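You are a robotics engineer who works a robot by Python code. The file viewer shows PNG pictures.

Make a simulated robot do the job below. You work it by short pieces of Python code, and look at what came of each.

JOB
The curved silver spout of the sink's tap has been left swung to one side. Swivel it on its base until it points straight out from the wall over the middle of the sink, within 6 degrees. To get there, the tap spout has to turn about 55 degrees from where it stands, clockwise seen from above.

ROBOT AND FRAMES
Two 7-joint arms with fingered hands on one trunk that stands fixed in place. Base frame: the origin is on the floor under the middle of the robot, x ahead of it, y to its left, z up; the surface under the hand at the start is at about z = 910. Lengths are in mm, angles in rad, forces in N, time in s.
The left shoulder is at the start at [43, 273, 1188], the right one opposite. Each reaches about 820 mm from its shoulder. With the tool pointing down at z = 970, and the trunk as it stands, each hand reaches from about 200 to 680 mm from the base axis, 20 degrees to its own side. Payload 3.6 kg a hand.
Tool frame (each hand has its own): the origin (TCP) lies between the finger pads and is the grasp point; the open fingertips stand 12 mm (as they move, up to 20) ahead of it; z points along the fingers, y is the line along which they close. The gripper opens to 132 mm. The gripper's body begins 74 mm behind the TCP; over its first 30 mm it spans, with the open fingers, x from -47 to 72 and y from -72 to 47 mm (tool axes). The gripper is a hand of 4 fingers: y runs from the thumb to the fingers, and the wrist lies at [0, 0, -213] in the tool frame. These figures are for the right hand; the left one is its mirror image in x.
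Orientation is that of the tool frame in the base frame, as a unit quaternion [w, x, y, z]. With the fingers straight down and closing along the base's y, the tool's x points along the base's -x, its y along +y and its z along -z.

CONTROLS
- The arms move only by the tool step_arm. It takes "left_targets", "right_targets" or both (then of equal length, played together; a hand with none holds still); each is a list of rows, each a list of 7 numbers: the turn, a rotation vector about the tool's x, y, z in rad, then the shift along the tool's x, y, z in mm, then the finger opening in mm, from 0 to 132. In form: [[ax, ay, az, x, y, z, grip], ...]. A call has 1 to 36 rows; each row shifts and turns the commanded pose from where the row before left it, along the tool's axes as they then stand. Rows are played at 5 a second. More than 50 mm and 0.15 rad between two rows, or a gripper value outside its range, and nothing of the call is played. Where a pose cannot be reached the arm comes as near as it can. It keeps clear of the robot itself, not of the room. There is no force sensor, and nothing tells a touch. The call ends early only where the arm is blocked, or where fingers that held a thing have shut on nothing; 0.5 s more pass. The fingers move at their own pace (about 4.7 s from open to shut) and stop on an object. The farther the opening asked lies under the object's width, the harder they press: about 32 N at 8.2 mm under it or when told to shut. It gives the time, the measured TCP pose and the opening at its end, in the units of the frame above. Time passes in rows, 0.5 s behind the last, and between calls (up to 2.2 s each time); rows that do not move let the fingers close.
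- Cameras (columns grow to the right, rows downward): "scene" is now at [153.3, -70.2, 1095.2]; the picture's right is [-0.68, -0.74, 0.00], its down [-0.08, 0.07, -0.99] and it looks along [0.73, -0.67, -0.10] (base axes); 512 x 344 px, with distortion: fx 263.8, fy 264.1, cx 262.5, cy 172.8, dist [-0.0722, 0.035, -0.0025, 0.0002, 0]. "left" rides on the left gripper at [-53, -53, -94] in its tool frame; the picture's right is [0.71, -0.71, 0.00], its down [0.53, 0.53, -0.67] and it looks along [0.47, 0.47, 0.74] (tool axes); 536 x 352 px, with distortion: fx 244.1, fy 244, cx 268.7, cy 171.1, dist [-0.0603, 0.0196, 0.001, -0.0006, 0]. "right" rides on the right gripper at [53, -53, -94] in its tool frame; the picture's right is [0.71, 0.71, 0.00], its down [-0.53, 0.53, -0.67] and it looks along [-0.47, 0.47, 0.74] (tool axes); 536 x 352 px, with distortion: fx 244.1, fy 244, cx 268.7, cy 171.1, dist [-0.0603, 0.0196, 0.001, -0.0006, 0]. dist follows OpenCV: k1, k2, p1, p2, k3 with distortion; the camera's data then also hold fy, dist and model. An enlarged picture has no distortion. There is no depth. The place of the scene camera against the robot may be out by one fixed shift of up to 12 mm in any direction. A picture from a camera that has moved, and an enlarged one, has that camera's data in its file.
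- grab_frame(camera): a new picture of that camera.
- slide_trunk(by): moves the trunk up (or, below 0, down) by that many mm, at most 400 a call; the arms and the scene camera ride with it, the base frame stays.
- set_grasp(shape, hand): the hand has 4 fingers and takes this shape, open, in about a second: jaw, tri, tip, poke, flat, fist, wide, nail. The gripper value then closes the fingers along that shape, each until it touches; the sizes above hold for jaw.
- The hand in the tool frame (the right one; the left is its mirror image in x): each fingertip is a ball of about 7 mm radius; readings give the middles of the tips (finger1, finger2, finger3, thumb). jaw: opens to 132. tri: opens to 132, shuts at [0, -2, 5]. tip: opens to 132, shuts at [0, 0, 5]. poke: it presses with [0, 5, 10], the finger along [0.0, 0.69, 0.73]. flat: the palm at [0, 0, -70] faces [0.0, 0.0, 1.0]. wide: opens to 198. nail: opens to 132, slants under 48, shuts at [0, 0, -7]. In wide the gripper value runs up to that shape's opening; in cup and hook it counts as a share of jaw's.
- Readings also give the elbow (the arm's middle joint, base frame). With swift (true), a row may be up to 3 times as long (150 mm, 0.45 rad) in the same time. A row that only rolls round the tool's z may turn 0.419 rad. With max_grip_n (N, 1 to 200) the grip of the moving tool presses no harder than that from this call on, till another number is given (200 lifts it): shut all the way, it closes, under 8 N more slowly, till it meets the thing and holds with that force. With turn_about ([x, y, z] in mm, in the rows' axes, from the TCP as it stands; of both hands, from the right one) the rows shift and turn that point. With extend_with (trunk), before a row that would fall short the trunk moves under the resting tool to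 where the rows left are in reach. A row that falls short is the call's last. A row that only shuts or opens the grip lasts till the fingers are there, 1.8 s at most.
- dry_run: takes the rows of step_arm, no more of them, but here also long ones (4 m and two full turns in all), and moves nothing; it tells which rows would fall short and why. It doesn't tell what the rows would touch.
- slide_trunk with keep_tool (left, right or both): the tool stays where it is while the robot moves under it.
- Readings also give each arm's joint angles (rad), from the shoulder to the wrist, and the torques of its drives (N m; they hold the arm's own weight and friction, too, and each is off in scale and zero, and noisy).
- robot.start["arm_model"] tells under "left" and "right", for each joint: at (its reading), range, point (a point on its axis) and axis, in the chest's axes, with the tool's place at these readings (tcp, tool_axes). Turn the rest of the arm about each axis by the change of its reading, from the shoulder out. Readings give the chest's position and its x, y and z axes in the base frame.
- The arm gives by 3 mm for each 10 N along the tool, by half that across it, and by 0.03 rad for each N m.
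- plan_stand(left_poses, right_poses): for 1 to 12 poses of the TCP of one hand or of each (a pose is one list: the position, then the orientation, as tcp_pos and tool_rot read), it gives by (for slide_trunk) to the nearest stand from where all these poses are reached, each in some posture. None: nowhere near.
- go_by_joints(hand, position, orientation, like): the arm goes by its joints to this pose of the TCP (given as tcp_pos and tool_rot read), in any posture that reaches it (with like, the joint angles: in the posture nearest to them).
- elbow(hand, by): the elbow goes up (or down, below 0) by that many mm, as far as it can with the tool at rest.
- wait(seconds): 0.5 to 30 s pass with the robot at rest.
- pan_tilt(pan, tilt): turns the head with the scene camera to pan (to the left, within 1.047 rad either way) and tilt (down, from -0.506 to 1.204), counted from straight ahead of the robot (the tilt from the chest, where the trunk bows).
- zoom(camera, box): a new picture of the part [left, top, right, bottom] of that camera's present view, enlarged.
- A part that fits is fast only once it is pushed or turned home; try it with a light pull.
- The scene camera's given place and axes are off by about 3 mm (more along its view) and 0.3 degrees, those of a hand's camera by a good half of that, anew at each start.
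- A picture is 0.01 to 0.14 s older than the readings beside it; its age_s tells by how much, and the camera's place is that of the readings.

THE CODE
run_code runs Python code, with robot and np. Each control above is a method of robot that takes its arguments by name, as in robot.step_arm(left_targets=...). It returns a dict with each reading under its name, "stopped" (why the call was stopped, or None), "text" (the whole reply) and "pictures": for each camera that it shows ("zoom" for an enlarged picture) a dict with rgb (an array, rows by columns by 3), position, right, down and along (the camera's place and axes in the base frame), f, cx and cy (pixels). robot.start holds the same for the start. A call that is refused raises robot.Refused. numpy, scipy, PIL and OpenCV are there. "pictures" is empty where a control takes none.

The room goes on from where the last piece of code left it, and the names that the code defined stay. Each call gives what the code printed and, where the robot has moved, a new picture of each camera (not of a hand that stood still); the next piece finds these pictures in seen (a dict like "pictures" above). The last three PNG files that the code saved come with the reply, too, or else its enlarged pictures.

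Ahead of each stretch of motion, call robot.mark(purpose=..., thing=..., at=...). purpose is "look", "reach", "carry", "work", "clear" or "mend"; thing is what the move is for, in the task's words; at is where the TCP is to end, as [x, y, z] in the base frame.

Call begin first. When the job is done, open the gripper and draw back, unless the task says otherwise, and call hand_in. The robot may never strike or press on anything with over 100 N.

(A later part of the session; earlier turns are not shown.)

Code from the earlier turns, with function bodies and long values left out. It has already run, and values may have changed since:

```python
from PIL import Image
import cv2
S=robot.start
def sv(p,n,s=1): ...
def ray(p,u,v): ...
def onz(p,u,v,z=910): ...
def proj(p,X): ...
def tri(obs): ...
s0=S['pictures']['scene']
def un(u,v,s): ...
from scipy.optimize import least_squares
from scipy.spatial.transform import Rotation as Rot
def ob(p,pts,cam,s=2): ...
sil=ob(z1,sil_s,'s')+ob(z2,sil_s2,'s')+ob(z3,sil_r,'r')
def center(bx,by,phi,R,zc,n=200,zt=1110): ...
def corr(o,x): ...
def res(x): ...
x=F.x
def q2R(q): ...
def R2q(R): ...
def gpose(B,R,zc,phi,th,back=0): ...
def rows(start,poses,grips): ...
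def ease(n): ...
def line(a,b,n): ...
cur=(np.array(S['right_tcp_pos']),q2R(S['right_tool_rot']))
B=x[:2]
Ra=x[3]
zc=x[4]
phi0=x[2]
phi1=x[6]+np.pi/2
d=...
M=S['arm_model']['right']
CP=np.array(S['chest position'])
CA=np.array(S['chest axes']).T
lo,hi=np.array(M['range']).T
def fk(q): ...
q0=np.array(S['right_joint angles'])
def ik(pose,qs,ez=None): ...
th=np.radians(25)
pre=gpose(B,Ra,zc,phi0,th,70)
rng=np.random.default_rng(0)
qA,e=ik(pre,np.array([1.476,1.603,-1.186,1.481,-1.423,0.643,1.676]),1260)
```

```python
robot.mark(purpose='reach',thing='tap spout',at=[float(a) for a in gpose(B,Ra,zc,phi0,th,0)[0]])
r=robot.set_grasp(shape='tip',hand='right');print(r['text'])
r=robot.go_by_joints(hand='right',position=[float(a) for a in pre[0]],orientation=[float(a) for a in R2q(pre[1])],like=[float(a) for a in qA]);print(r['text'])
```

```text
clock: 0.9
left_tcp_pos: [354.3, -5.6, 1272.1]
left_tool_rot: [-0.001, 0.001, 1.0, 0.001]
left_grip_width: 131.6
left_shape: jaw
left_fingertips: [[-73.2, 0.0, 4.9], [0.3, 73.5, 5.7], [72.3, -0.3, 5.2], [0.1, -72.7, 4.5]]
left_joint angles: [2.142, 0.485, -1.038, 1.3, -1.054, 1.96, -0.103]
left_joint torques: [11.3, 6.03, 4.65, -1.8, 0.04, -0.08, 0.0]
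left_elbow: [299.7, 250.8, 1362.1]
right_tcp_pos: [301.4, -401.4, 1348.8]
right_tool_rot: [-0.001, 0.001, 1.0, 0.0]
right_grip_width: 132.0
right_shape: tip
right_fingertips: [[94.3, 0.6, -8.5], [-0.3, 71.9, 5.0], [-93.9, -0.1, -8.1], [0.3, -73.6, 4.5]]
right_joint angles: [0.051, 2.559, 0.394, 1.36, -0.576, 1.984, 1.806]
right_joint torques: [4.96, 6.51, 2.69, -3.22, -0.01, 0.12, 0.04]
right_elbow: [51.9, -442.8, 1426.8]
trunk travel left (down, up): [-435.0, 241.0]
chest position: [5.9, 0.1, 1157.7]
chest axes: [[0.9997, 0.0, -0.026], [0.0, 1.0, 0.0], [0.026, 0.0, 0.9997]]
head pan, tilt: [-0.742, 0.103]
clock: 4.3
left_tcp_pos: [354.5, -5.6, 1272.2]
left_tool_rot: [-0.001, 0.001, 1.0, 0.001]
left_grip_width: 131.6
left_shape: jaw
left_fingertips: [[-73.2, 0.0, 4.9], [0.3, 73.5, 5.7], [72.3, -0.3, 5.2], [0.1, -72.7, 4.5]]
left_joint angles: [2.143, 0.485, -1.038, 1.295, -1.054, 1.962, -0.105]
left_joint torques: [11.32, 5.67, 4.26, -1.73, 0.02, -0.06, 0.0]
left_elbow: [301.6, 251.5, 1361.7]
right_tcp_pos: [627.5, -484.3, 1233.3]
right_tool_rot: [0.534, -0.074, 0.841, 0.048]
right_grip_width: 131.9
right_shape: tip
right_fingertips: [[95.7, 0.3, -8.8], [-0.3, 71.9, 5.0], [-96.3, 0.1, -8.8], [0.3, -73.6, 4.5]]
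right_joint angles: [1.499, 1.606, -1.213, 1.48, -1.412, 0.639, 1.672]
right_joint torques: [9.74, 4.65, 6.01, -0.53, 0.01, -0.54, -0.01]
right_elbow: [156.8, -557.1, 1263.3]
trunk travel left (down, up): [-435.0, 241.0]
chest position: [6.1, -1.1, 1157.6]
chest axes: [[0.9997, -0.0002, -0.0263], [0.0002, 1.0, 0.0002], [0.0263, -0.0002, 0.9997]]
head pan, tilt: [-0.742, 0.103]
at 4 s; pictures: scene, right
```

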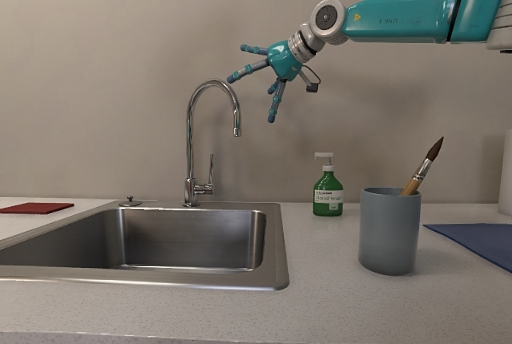

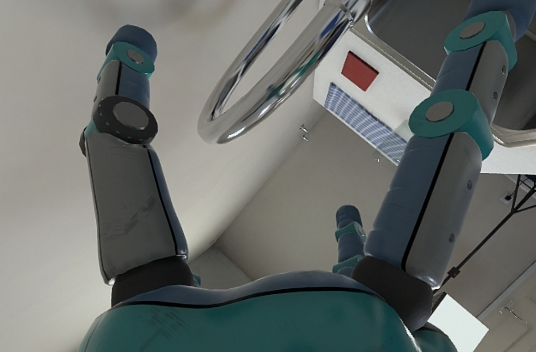

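```python
s1=seen['scene'];r1=seen['right'];rd1=r
y1=robot.zoom(camera='right',box=[170,0,400,152])['pictures']['zoom']
y2=robot.zoom(camera='scene',box=[170,35,320,145])['pictures']['zoom']
def over(p,X,n,s=2):
    im=cv2.resize(p['rgb'],None,fx=s,fy=s,interpolation=cv2.INTER_CUBIC)
    for u,v in proj(p,X):
        if abs(u)<3000 and abs(v)<3000: cv2.circle(im,(int(round((u+.5)*s-.5)),int(round((v+.5)*s-.5))),2,(255,0,0),-1)
    Image.fromarray(im).save(n)
tips=np.array(r['right_tcp_pos'])+q2R(r['right_tool_rot']).apply(r['right_fingertips'])
C=center(*x[:5],n=20)
over(y1,C,'a.png');over(y2,np.vstack([C,tips]),'b.png')
y3=robot.zoom(camera='scene',box=[170,72,270,144])['pictures']['zoom'];sv(y3,'c.png',2)
print(y3['position'],y3['along'])
```

```text
[ 153.4  -70.4 1094.4] [ 0.734 -0.671 -0.104]
at 4 s; pictures: a.png, b.png, c.png
```

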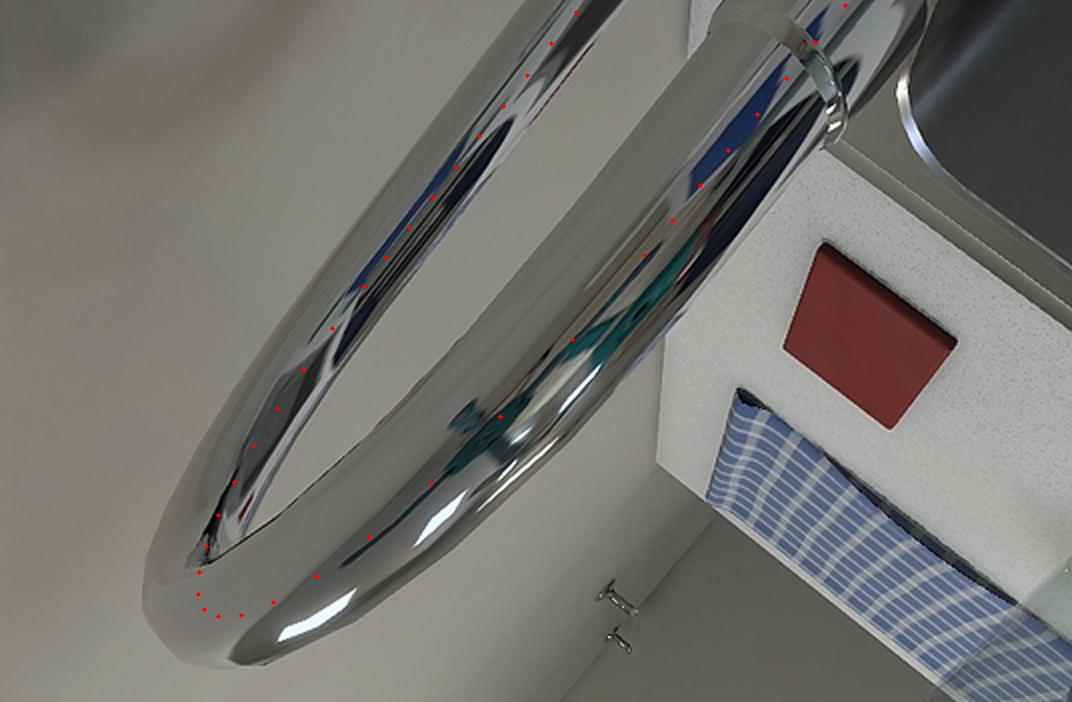

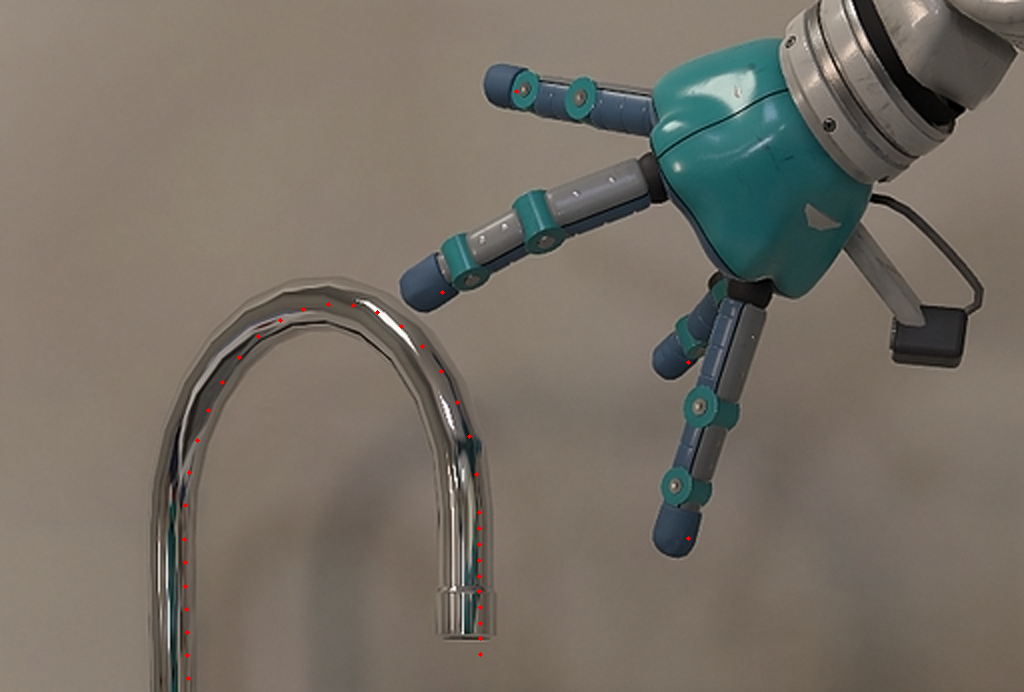

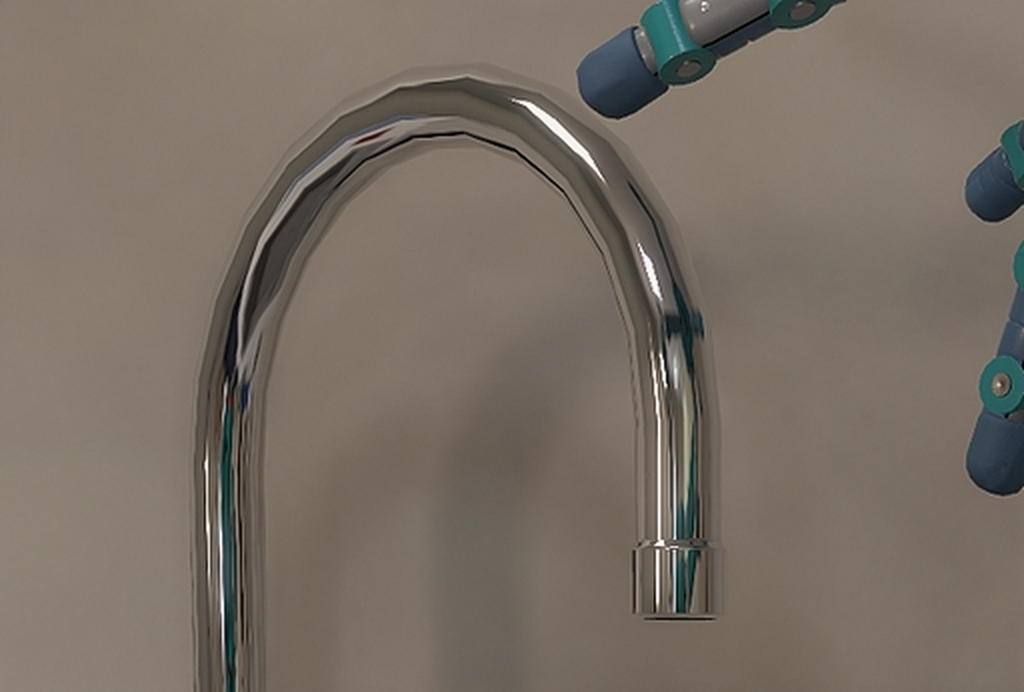

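```python
sil_y=[(520,3),(430,125),(340,240),(280,320),(222,405),(180,480),(146,555),(143,605),(160,645),(205,668),(270,665),(352,621),(450,552),(555,460),(665,335),(740,240),(820,150),(705,42),(620,148),(540,245),(468,330),(385,418),(310,487),(620,5),(520,140),(440,250),(365,350),(305,440)]
sil+=ob(y1,sil_y,'r1')
tipobs=ob(y2,[(676,535),(424,287),(504,86),(670,360)],'s')
Rr0=q2R(S['right_tool_rot']);Rr1=q2R(rd1['right_tool_rot']);D=Rr1*Rr0.inv()
def corr(o,x):
    c,P,r=o
    if c=='s': return P+x[13:16],Rot.from_rotvec(x[16:19]).apply(r)
    if c=='r': return P+x[19:22],Rot.from_rotvec(x[22:25]).apply(r)
    return P+D.apply(x[19:22])+x[25:28],Rot.from_rotvec(D.apply(x[22:25])+x[28:31]).apply(r)
def res2(x):
    o=list(res(x))
    for T,t in zip(tips,tipobs):
        P,r=corr(t,x);o+=list(np.cross(T-P,r)/1.5)
    return np.r_[o,x[25:28]/0.7,x[28:31]/0.002]
F=least_squares(res2,np.r_[x,np.zeros(6)],x_scale='jac');x2=F.x
sd=np.sqrt(np.diag(np.linalg.inv(F.jac.T@F.jac)))
print(x2,sd,np.degrees(x2[[2,6]]),F.fun.round(1),sep='\n')
B=x2[:2];Ra=x2[3];zc=x2[4];phi0=x2[2];phi1=x2[6]+np.pi/2
g=gpose(B,Ra,zc,phi0,th,0);print(g[0])
ps=line(pre,g,5)+[gpose(B,Ra,zc,phi0+(phi1-phi0-0.03)*s,th,0) for s in ease(16)]
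ps+=line(ps[-1],gpose(B,Ra,zc,phi1,th,90),5)
print(robot.dry_run(right_targets=rows(pre,ps,60))['text'])
```

```text
[ 863.806 -441.463    3.319   93.474 1165.54    11.277    0.785  912.298
 -466.806 -377.523 -992.745   31.826  568.187   -2.697   -2.395   -1.504
   -0.004    0.002   -0.004   -0.792    0.219   -0.735    0.      -0.
   -0.001    0.042    0.26    -0.387    0.       0.001    0.   ]
[2.005 1.206 0.002 0.624 0.926 0.105 0.002 1.717 1.743 1.831 2.809 1.627
 2.995 2.026 2.193 1.367 0.001 0.001 0.003 1.031 1.221 1.074 0.002 0.002
 0.001 0.684 0.632 0.62  0.002 0.002 0.002]
[190.175  44.976]
[ 0.3 -0.9 -1.3 -1.5 -1.4 -1.2 -0.7 -0.7 -0.8 -1.1 -1.9 -1.   0.   0.2
  0.3  0.2  0.1  0.8 -0.2 -0.9 -1.6 -2.4 -2.4 -1.6 -0.2  0.3  0.8  0.1
 -0.4 -0.7 -0.8 -1.   0.3 -0.   0.1 -0.3 -0.2  1.1  1.5  2.2  1.1 -0.1
  0.1  0.7  0.1 -1.7  1.1  0.6  1.7  3.2  1.9  1.1  0.5 -2.1  2.1  1.8
  0.7 -0.2  0.4  0.6  0.7  0.2  0.8  0.3  0.5 -0.2  0.3 -0.6 -0.1  0.4
 -0.4 -0.8  0.2 -0.5 -0.4 -0.  -0.2 -0.1  0.2 -1.6 -0.3  1.2  1.8  2.
  0.1 -0.2  0.4  0.   0.8 -0.9 -0.   0.  -0.5  0.5  0.3  0.6  0.2  0.2
 -0.5  0.1  0.4  0.1 -0.6 -0.9 -1.7  0.9  0.6  0.5  0.8  0.3 -0.4 -0.4
 -0.3 -0.9  0.6 -1.1 -0.5  0.1 -0.5  0.  -0.1 -0.2  0.5 -0.  -0.2 -1.2
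 -0.2 -0.1  0.5 -0.2 -0.5 -0.4 -0.1  0.1  0.8  0.1  0.4 -0.6  0.2  0.5
  0.2]
[ 688.418 -472.941 1205.044]
every row is in reach
right fingertips at the last pose, as now bent (base frame): [[646.0, -223.0, 1160.0], [734.0, -210.0, 1241.0], [703.0, -281.0, 1334.0], [632.0, -313.0, 1241.0]]
at 4 s; pictures: scene
```

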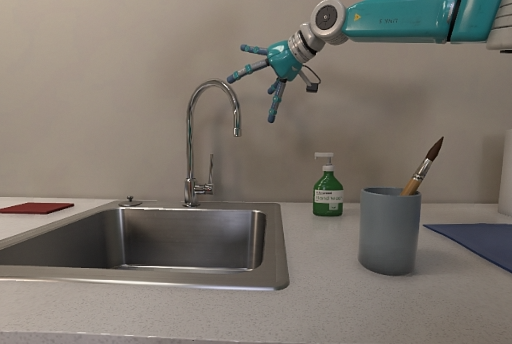

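```python
g=gpose(B,Ra,zc,phi0,th,3.5)
robot.mark(purpose='reach',thing='tap spout',at=[float(a) for a in g[0]])
ps=line(pre,g,10)
rw=rows(pre,ps,np.linspace(120,55,10))+[[0,0,0,0,0,0,0]]*2
r=robot.step_arm(right_targets=rw,max_grip_n=22)
def show(r): print({k:v for k,v in r.items() if k.startswith('right') or k in('stopped','clock','chest position')})
show(r);print(g[0],R2q(g[1]))
y=robot.zoom(camera='scene',box=[170,45,305,145])['pictures']['zoom'];sv(y,'a.png',2)
sv(r['pictures']['right'],'b.png',2)
```

```text
{'stopped': None, 'clock': 8.7, 'right_tcp_pos': [687.9, -473.5, 1204.4], 'right_tool_rot': [0.534, -0.075, 0.841, 0.048], 'right_grip_width': 18.4, 'right_shape': 'tip', 'right_fingertips': [[87.3, 0.1, -2.5], [0.3, 13.7, 4.7], [-86.9, 0.2, -2.4], [-0.1, -15.5, 5.1]], 'right_joint angles': [1.475, 1.403, -1.216, 1.253, -1.421, 0.604, 1.593], 'right_joint torques': [12.42, 5.2, 5.7, -0.18, 0.05, -0.33, 0.02], 'right_elbow': [215.9, -528.5, 1247.3], "right joints allow a turn about the tool's z of": [1.396, -4.538], 'chest position': [5.9, 0.0, 1156.3]}
[ 685.296 -473.501 1206.523] [np.float64(0.5351829452344528), np.float64(-0.07478829915074493), np.float64(0.8400689502537804), np.float64(0.04764540124531389)]
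Traceback (most recent call last):
  File "code11", line 10, in <module>
    sv(r['pictures']['right'],'b.png',2)
       ~~~~~~~~~~~~~^^^^^^^^^
KeyError: 'right'
at 9 s; pictures: scene, right, a.png
```

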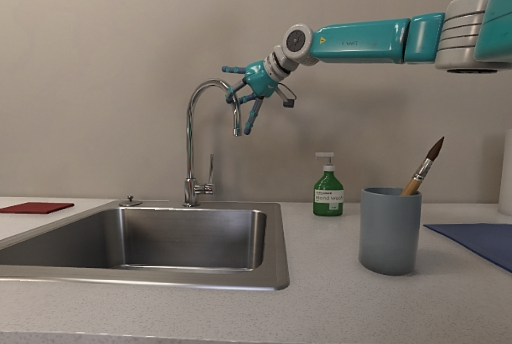

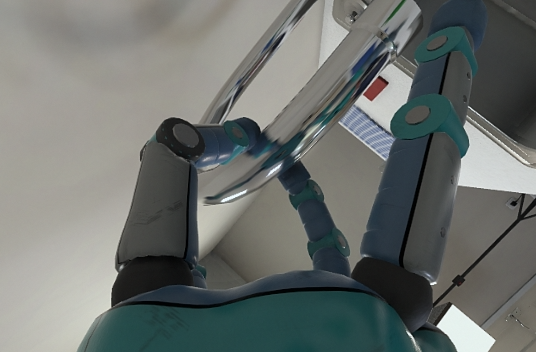

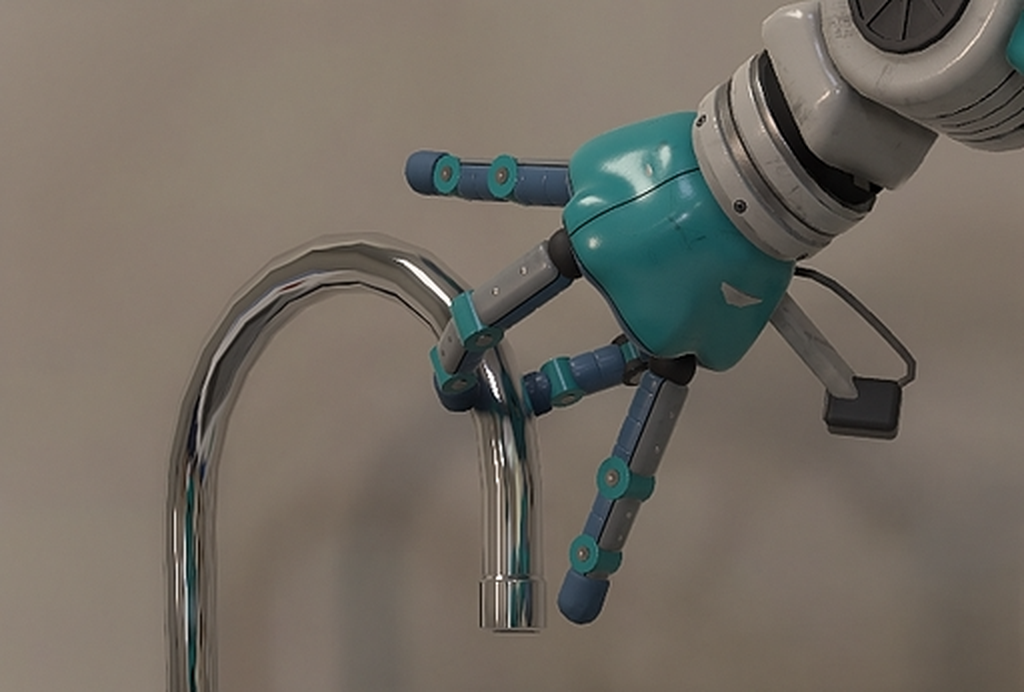

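```python
zz=robot.zoom(camera='right',box=[150,70,370,215]);print(zz['text']);y=zz['pictures']['zoom'];yg=y
tips2=np.array(r['right_tcp_pos'])+q2R(r['right_tool_rot']).apply(r['right_fingertips'])
over(y,np.vstack([center(*x2[:5],n=20),tips2]),'a.png')
ps=[gpose(B,Ra,zc,phi0+(phi1-phi0)*s,th,3.5) for s in ease(18)]
print(robot.dry_run(right_targets=rows(g,ps,0))['text'])
```

```text
2.37 times; it has an f, cx and cy of its own
every row is in reach
right fingertips at the last pose, as now bent (base frame): [[708.0, -286.0, 1128.0], [748.0, -307.0, 1204.0], [760.0, -338.0, 1286.0], [727.0, -328.0, 1204.0]]
at 9 s; pictures: scene, a.png
```

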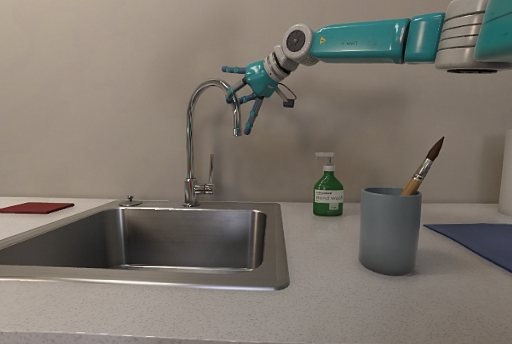

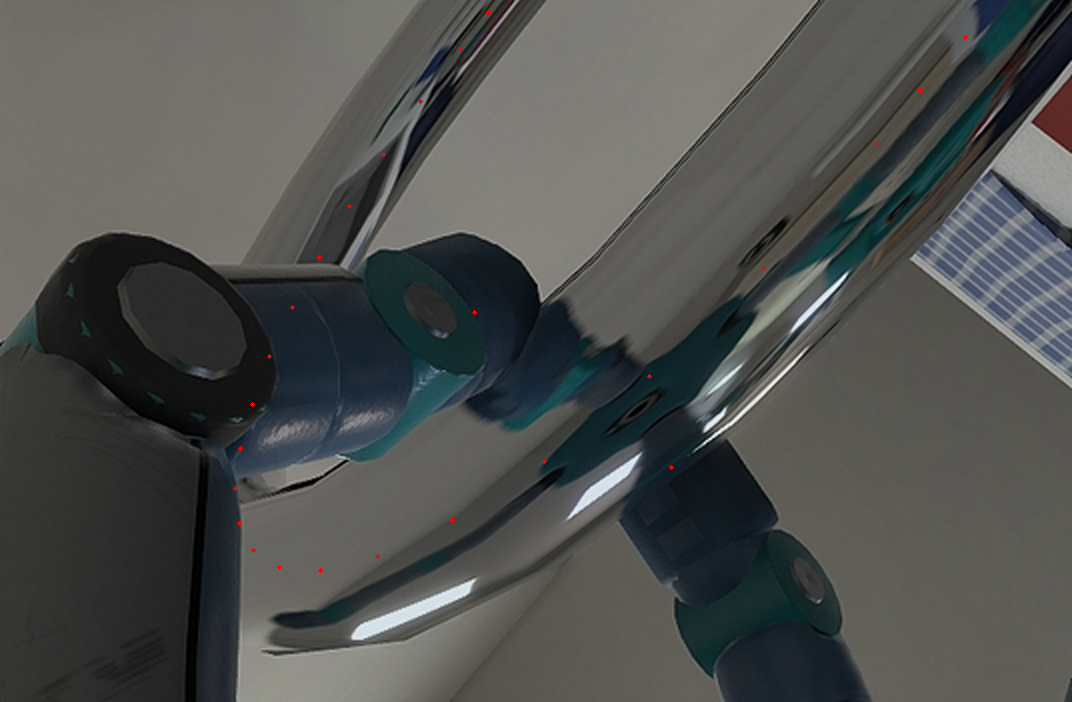

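```python
ps=[gpose(B,Ra,zc,phi0+(phi1-phi0)*s,th,3.5) for s in ease(20)]
robot.mark(purpose='work',thing='tap spout',at=[float(a) for a in ps[-1][0]])
r=robot.step_arm(right_targets=rows(g,ps,0));show(r);endp=ps[-1];print(endp[0],R2q(endp[1]))
e1=robot.zoom(camera='scene',box=[110,55,250,150])['pictures']['zoom'];sv(e1,'a.png',2)
e2=robot.zoom(camera='right',box=[150,70,370,215])['pictures']['zoom']
over(e2,center(B[0],B[1],phi1,Ra,zc,n=20),'b.png')
```

```text
{'stopped': None, 'clock': 13.2, 'right_tcp_pos': [738.6, -315.1, 1204.2], 'right_tool_rot': [0.499, 0.322, 0.778, -0.205], 'right_grip_width': 18.3, 'right_shape': 'tip', 'right_fingertips': [[85.9, 0.8, -1.0], [0.3, 13.7, 4.7], [-86.4, -0.5, -1.4], [-0.1, -15.5, 5.1]], 'right_joint angles': [1.789, 0.599, -1.442, 0.827, -2.423, 1.435, 2.971], 'right_joint torques': [18.38, 3.4, 4.09, -0.04, -0.48, -0.13, -0.02], 'right_elbow': [344.3, -315.0, 1259.1], "right joints allow a turn about the tool's z of": [0.0, -6.109], 'chest position': [5.9, -0.4, 1156.2]}
[ 735.618 -313.166 1206.523] [np.float64(0.4963569420105341), np.float64(0.322915475991677), np.float64(0.779124332976078), np.float64(-0.20571984650879344)]
at 13 s; pictures: scene, right, a.png, b.png
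```

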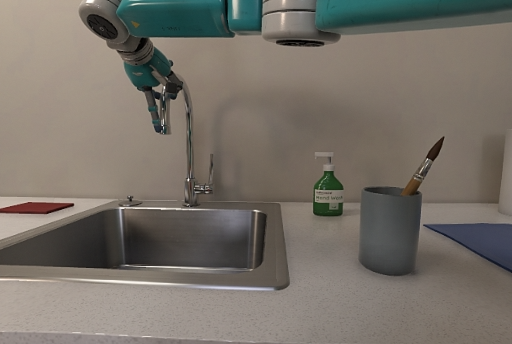

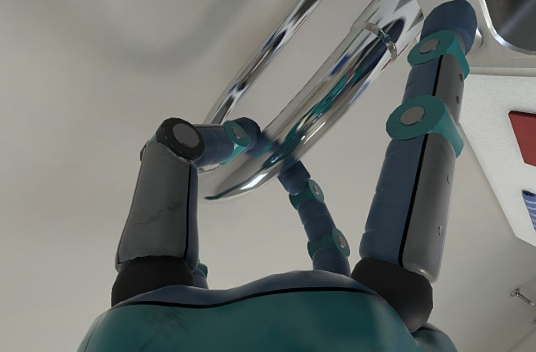

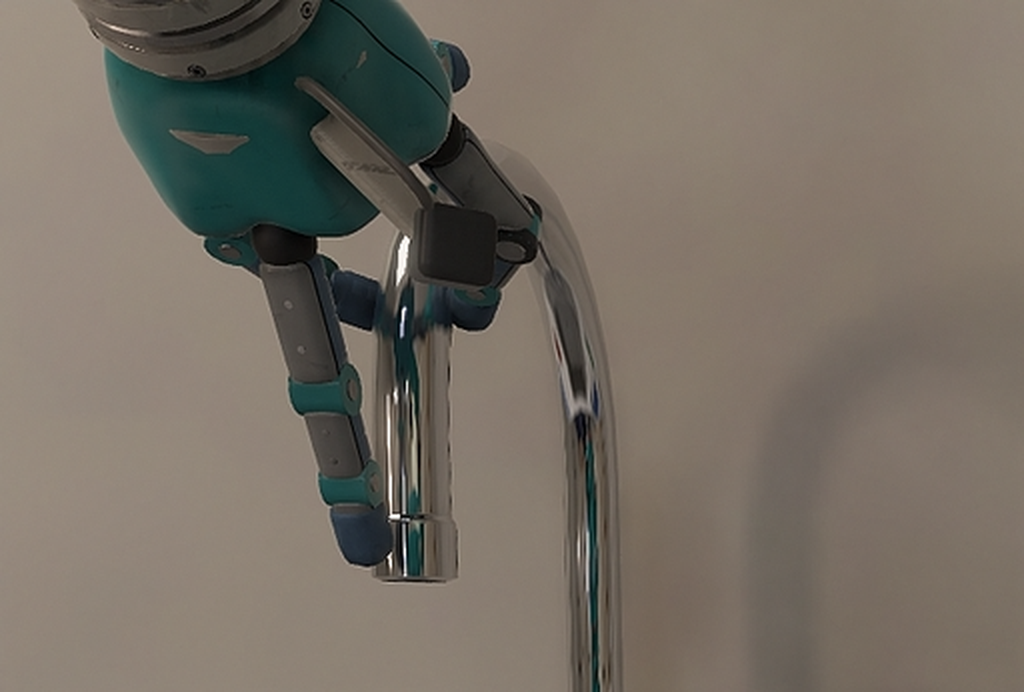

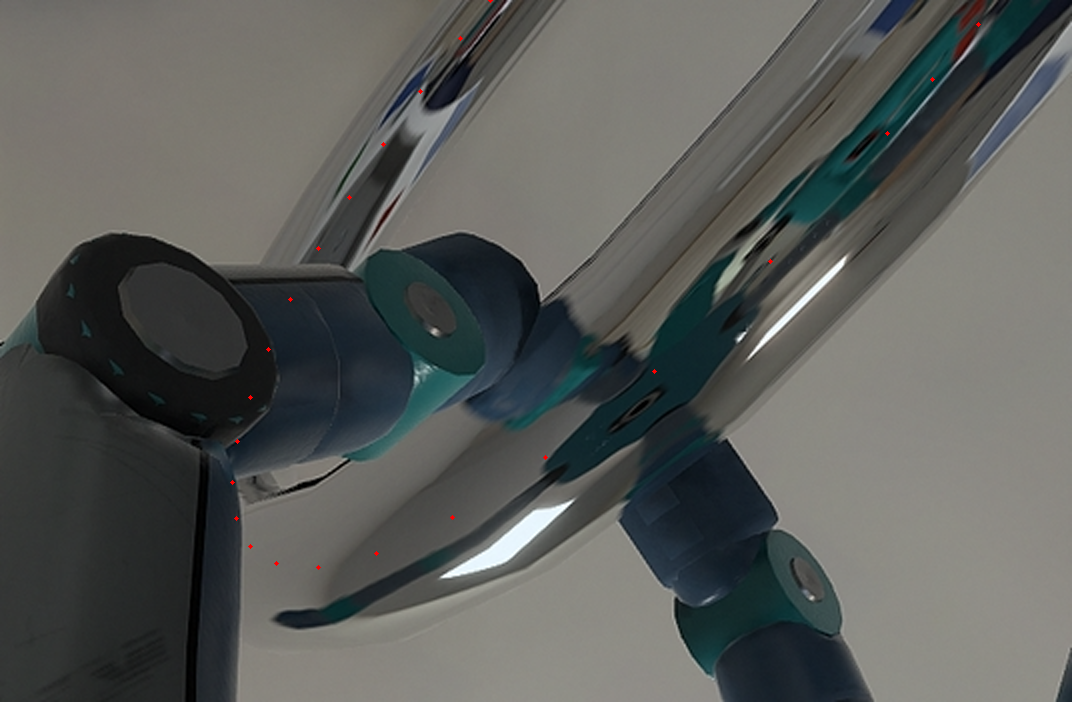

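```python
silE=ob(e1,[(373,440),(451,440),(452,505),(375,370),(450,370),(564,450),(621,450),(567,670),(624,670),(614,350),(591,255)],'s')+ob(e2,[(436,3),(562,3),(330,155),(425,178),(265,255),(815,3),(690,150),(580,265),(1068,75),(945,215),(780,380)],'r2')
D2=q2R(r['right_tool_rot'])*Rr0.inv()
def res3(x):
    o=list(res2(x));C=center(x[0],x[1],x[31],x[3],x[4])
    for ob_ in silE:
        c,P,rr=ob_
        if c=='s':P,rr=corr(ob_,x);P=P+x[38:41]
        else:P,rr=P+D2.apply(x[19:22])+x[32:35],Rot.from_rotvec(D2.apply(x[22:25])+x[35:38]).apply(rr)
        o.append((np.linalg.norm(np.cross(C-P,rr),axis=1).min()-x[5])/0.8)
    return np.r_[o,x[32:35]/.7,x[35:38]/.002,x[38:41]/.5]
F=least_squares(res3,np.r_[x2,phi1,np.zeros(9)],x_scale='jac');x3=F.x
print(x3[:6],'start, now, goal',np.degrees([x3[2],x3[31],x3[6]+np.pi/2]),F.fun[-30:].round(1))
outp=gpose(B,Ra,zc,phi1,th,120)
outp=(outp[0]+np.array([-25,-25,0]),Rot.from_rotvec([0,0,.25])*outp[1])
mid=gpose(B,Ra,zc,phi1,th,120)
back=[(endp[0]+(mid[0]-endp[0])*s+(outp[0]-mid[0])*s**2,Rot.from_rotvec([0,0,.25*s**2])*endp[1]) for s in ease(8)]
print(robot.dry_run(right_targets=rows(endp,back,80))['text'],outp[0])
```

```text
[ 866.007 -442.862    3.319   93.702 1165.797   11.285] start, now, goal [190.136 135.99  135.016] [-0.2 -0.6 -0.8 -0.3 -0.3  0.2  1.1 -0.9  2.   2.  -0.3 -0.2 -1.3 -1.2
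 -0.8 -0.4 -0.4 -0.4 -0.3 -0.5 -0.8 -0.6 -0.1  0.2  0.  -0.2 -0.4  0.6
  0.9 -0.6]
every row is in reach
right fingertips at the last pose, as now bent (base frame): [[604.0, -245.0, 1178.0], [646.0, -255.0, 1254.0], [666.0, -282.0, 1334.0], [632.0, -280.0, 1254.0]] [ 635.989 -263.475 1255.758]
at 13 s; pictures: scene
```

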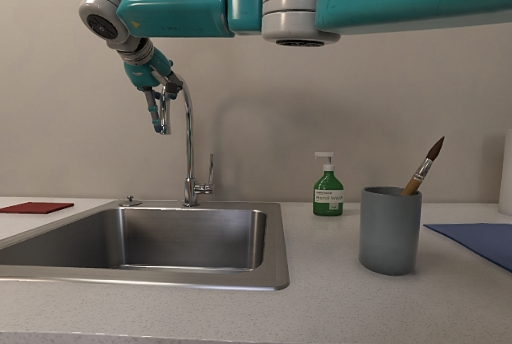

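```python
off=np.array([-28,-40,0])
back=[(endp[0]+(mid[0]-endp[0])*s+off*s**2,Rot.from_rotvec([0,0,.35*s**2])*endp[1]) for s in ease(10)]
robot.mark(purpose='clear',thing='tap spout',at=[float(a) for a in back[-1][0]])
r=robot.step_arm(right_targets=[[0,0,0,0,0,0,60]]+rows(endp,back,np.linspace(70,132,10)));show(r)
e3=robot.zoom(camera='scene',box=[110,55,250,150])['pictures']['zoom'];sv(e3,'a.png',2)
e4=robot.zoom(camera='scene',box=[150,146,250,214])['pictures']['zoom'];sv(e4,'b.png',2)
for a in (129,135,141):
    p=dict(e3);Rc=Rot.from_rotvec(x3[16:19]);p['position']=p['position']+x3[13:16]
    for k in('right','down','along'):p[k]=Rc.apply(p[k])
    print(a,proj(p,center(x3[0],x3[1],np.radians(a),x3[3],x3[4],zt=1125)[-1])*2+.5)
```

```text
{'stopped': None, 'clock': 17.6, 'right_tcp_pos': [632.5, -277.2, 1255.6], 'right_tool_rot': [0.525, 0.184, 0.823, -0.118], 'right_grip_width': 132.0, 'right_shape': 'tip', 'right_fingertips': [[95.0, -0.7, -9.6], [-0.4, 72.6, 6.3], [-96.1, 0.8, -10.3], [0.4, -72.6, 6.6]], 'right_joint angles': [1.784, 1.002, -1.246, 1.646, -2.349, 1.585, 2.96], 'right_joint torques': [14.0, 3.16, 5.27, -1.48, -0.54, 0.07, -0.03], 'right_elbow': [294.4, -431.1, 1286.5], "right joints allow a turn about the tool's z of": [0.349, -6.283], 'chest position': [6.6, 0.6, 1158.6]}
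129 [[345.626 554.417]]
135 [[405.777 554.454]]
141 [[468.819 554.862]]
at 18 s; pictures: scene, right, a.png, b.png
```

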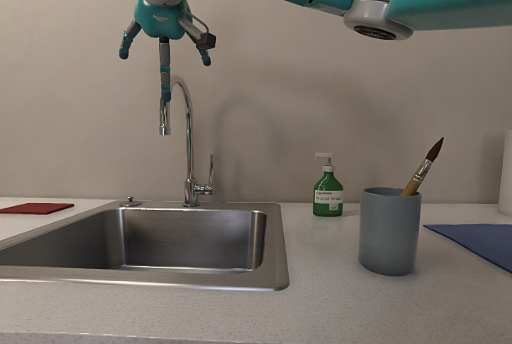

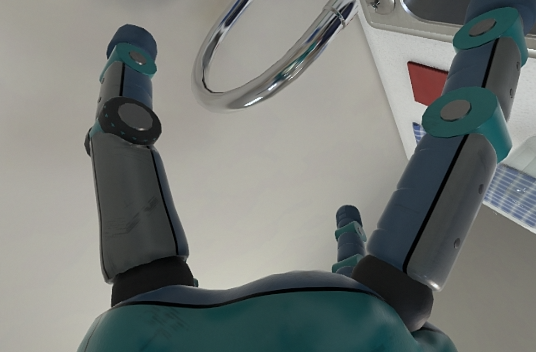

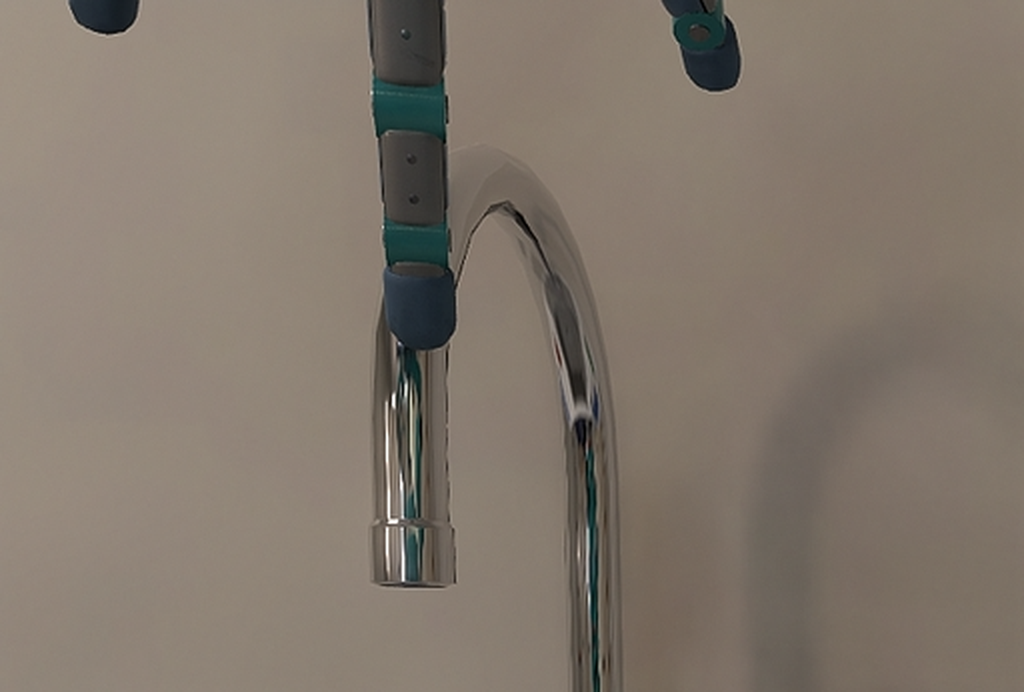

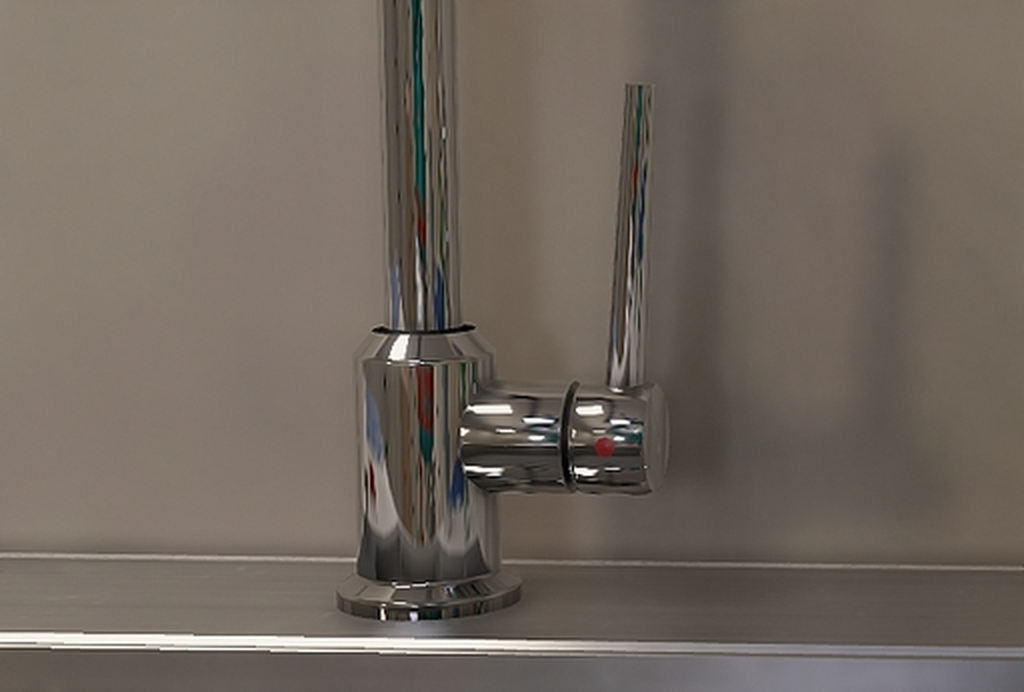

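Request:
hand_in()

```text
Handed in.
```

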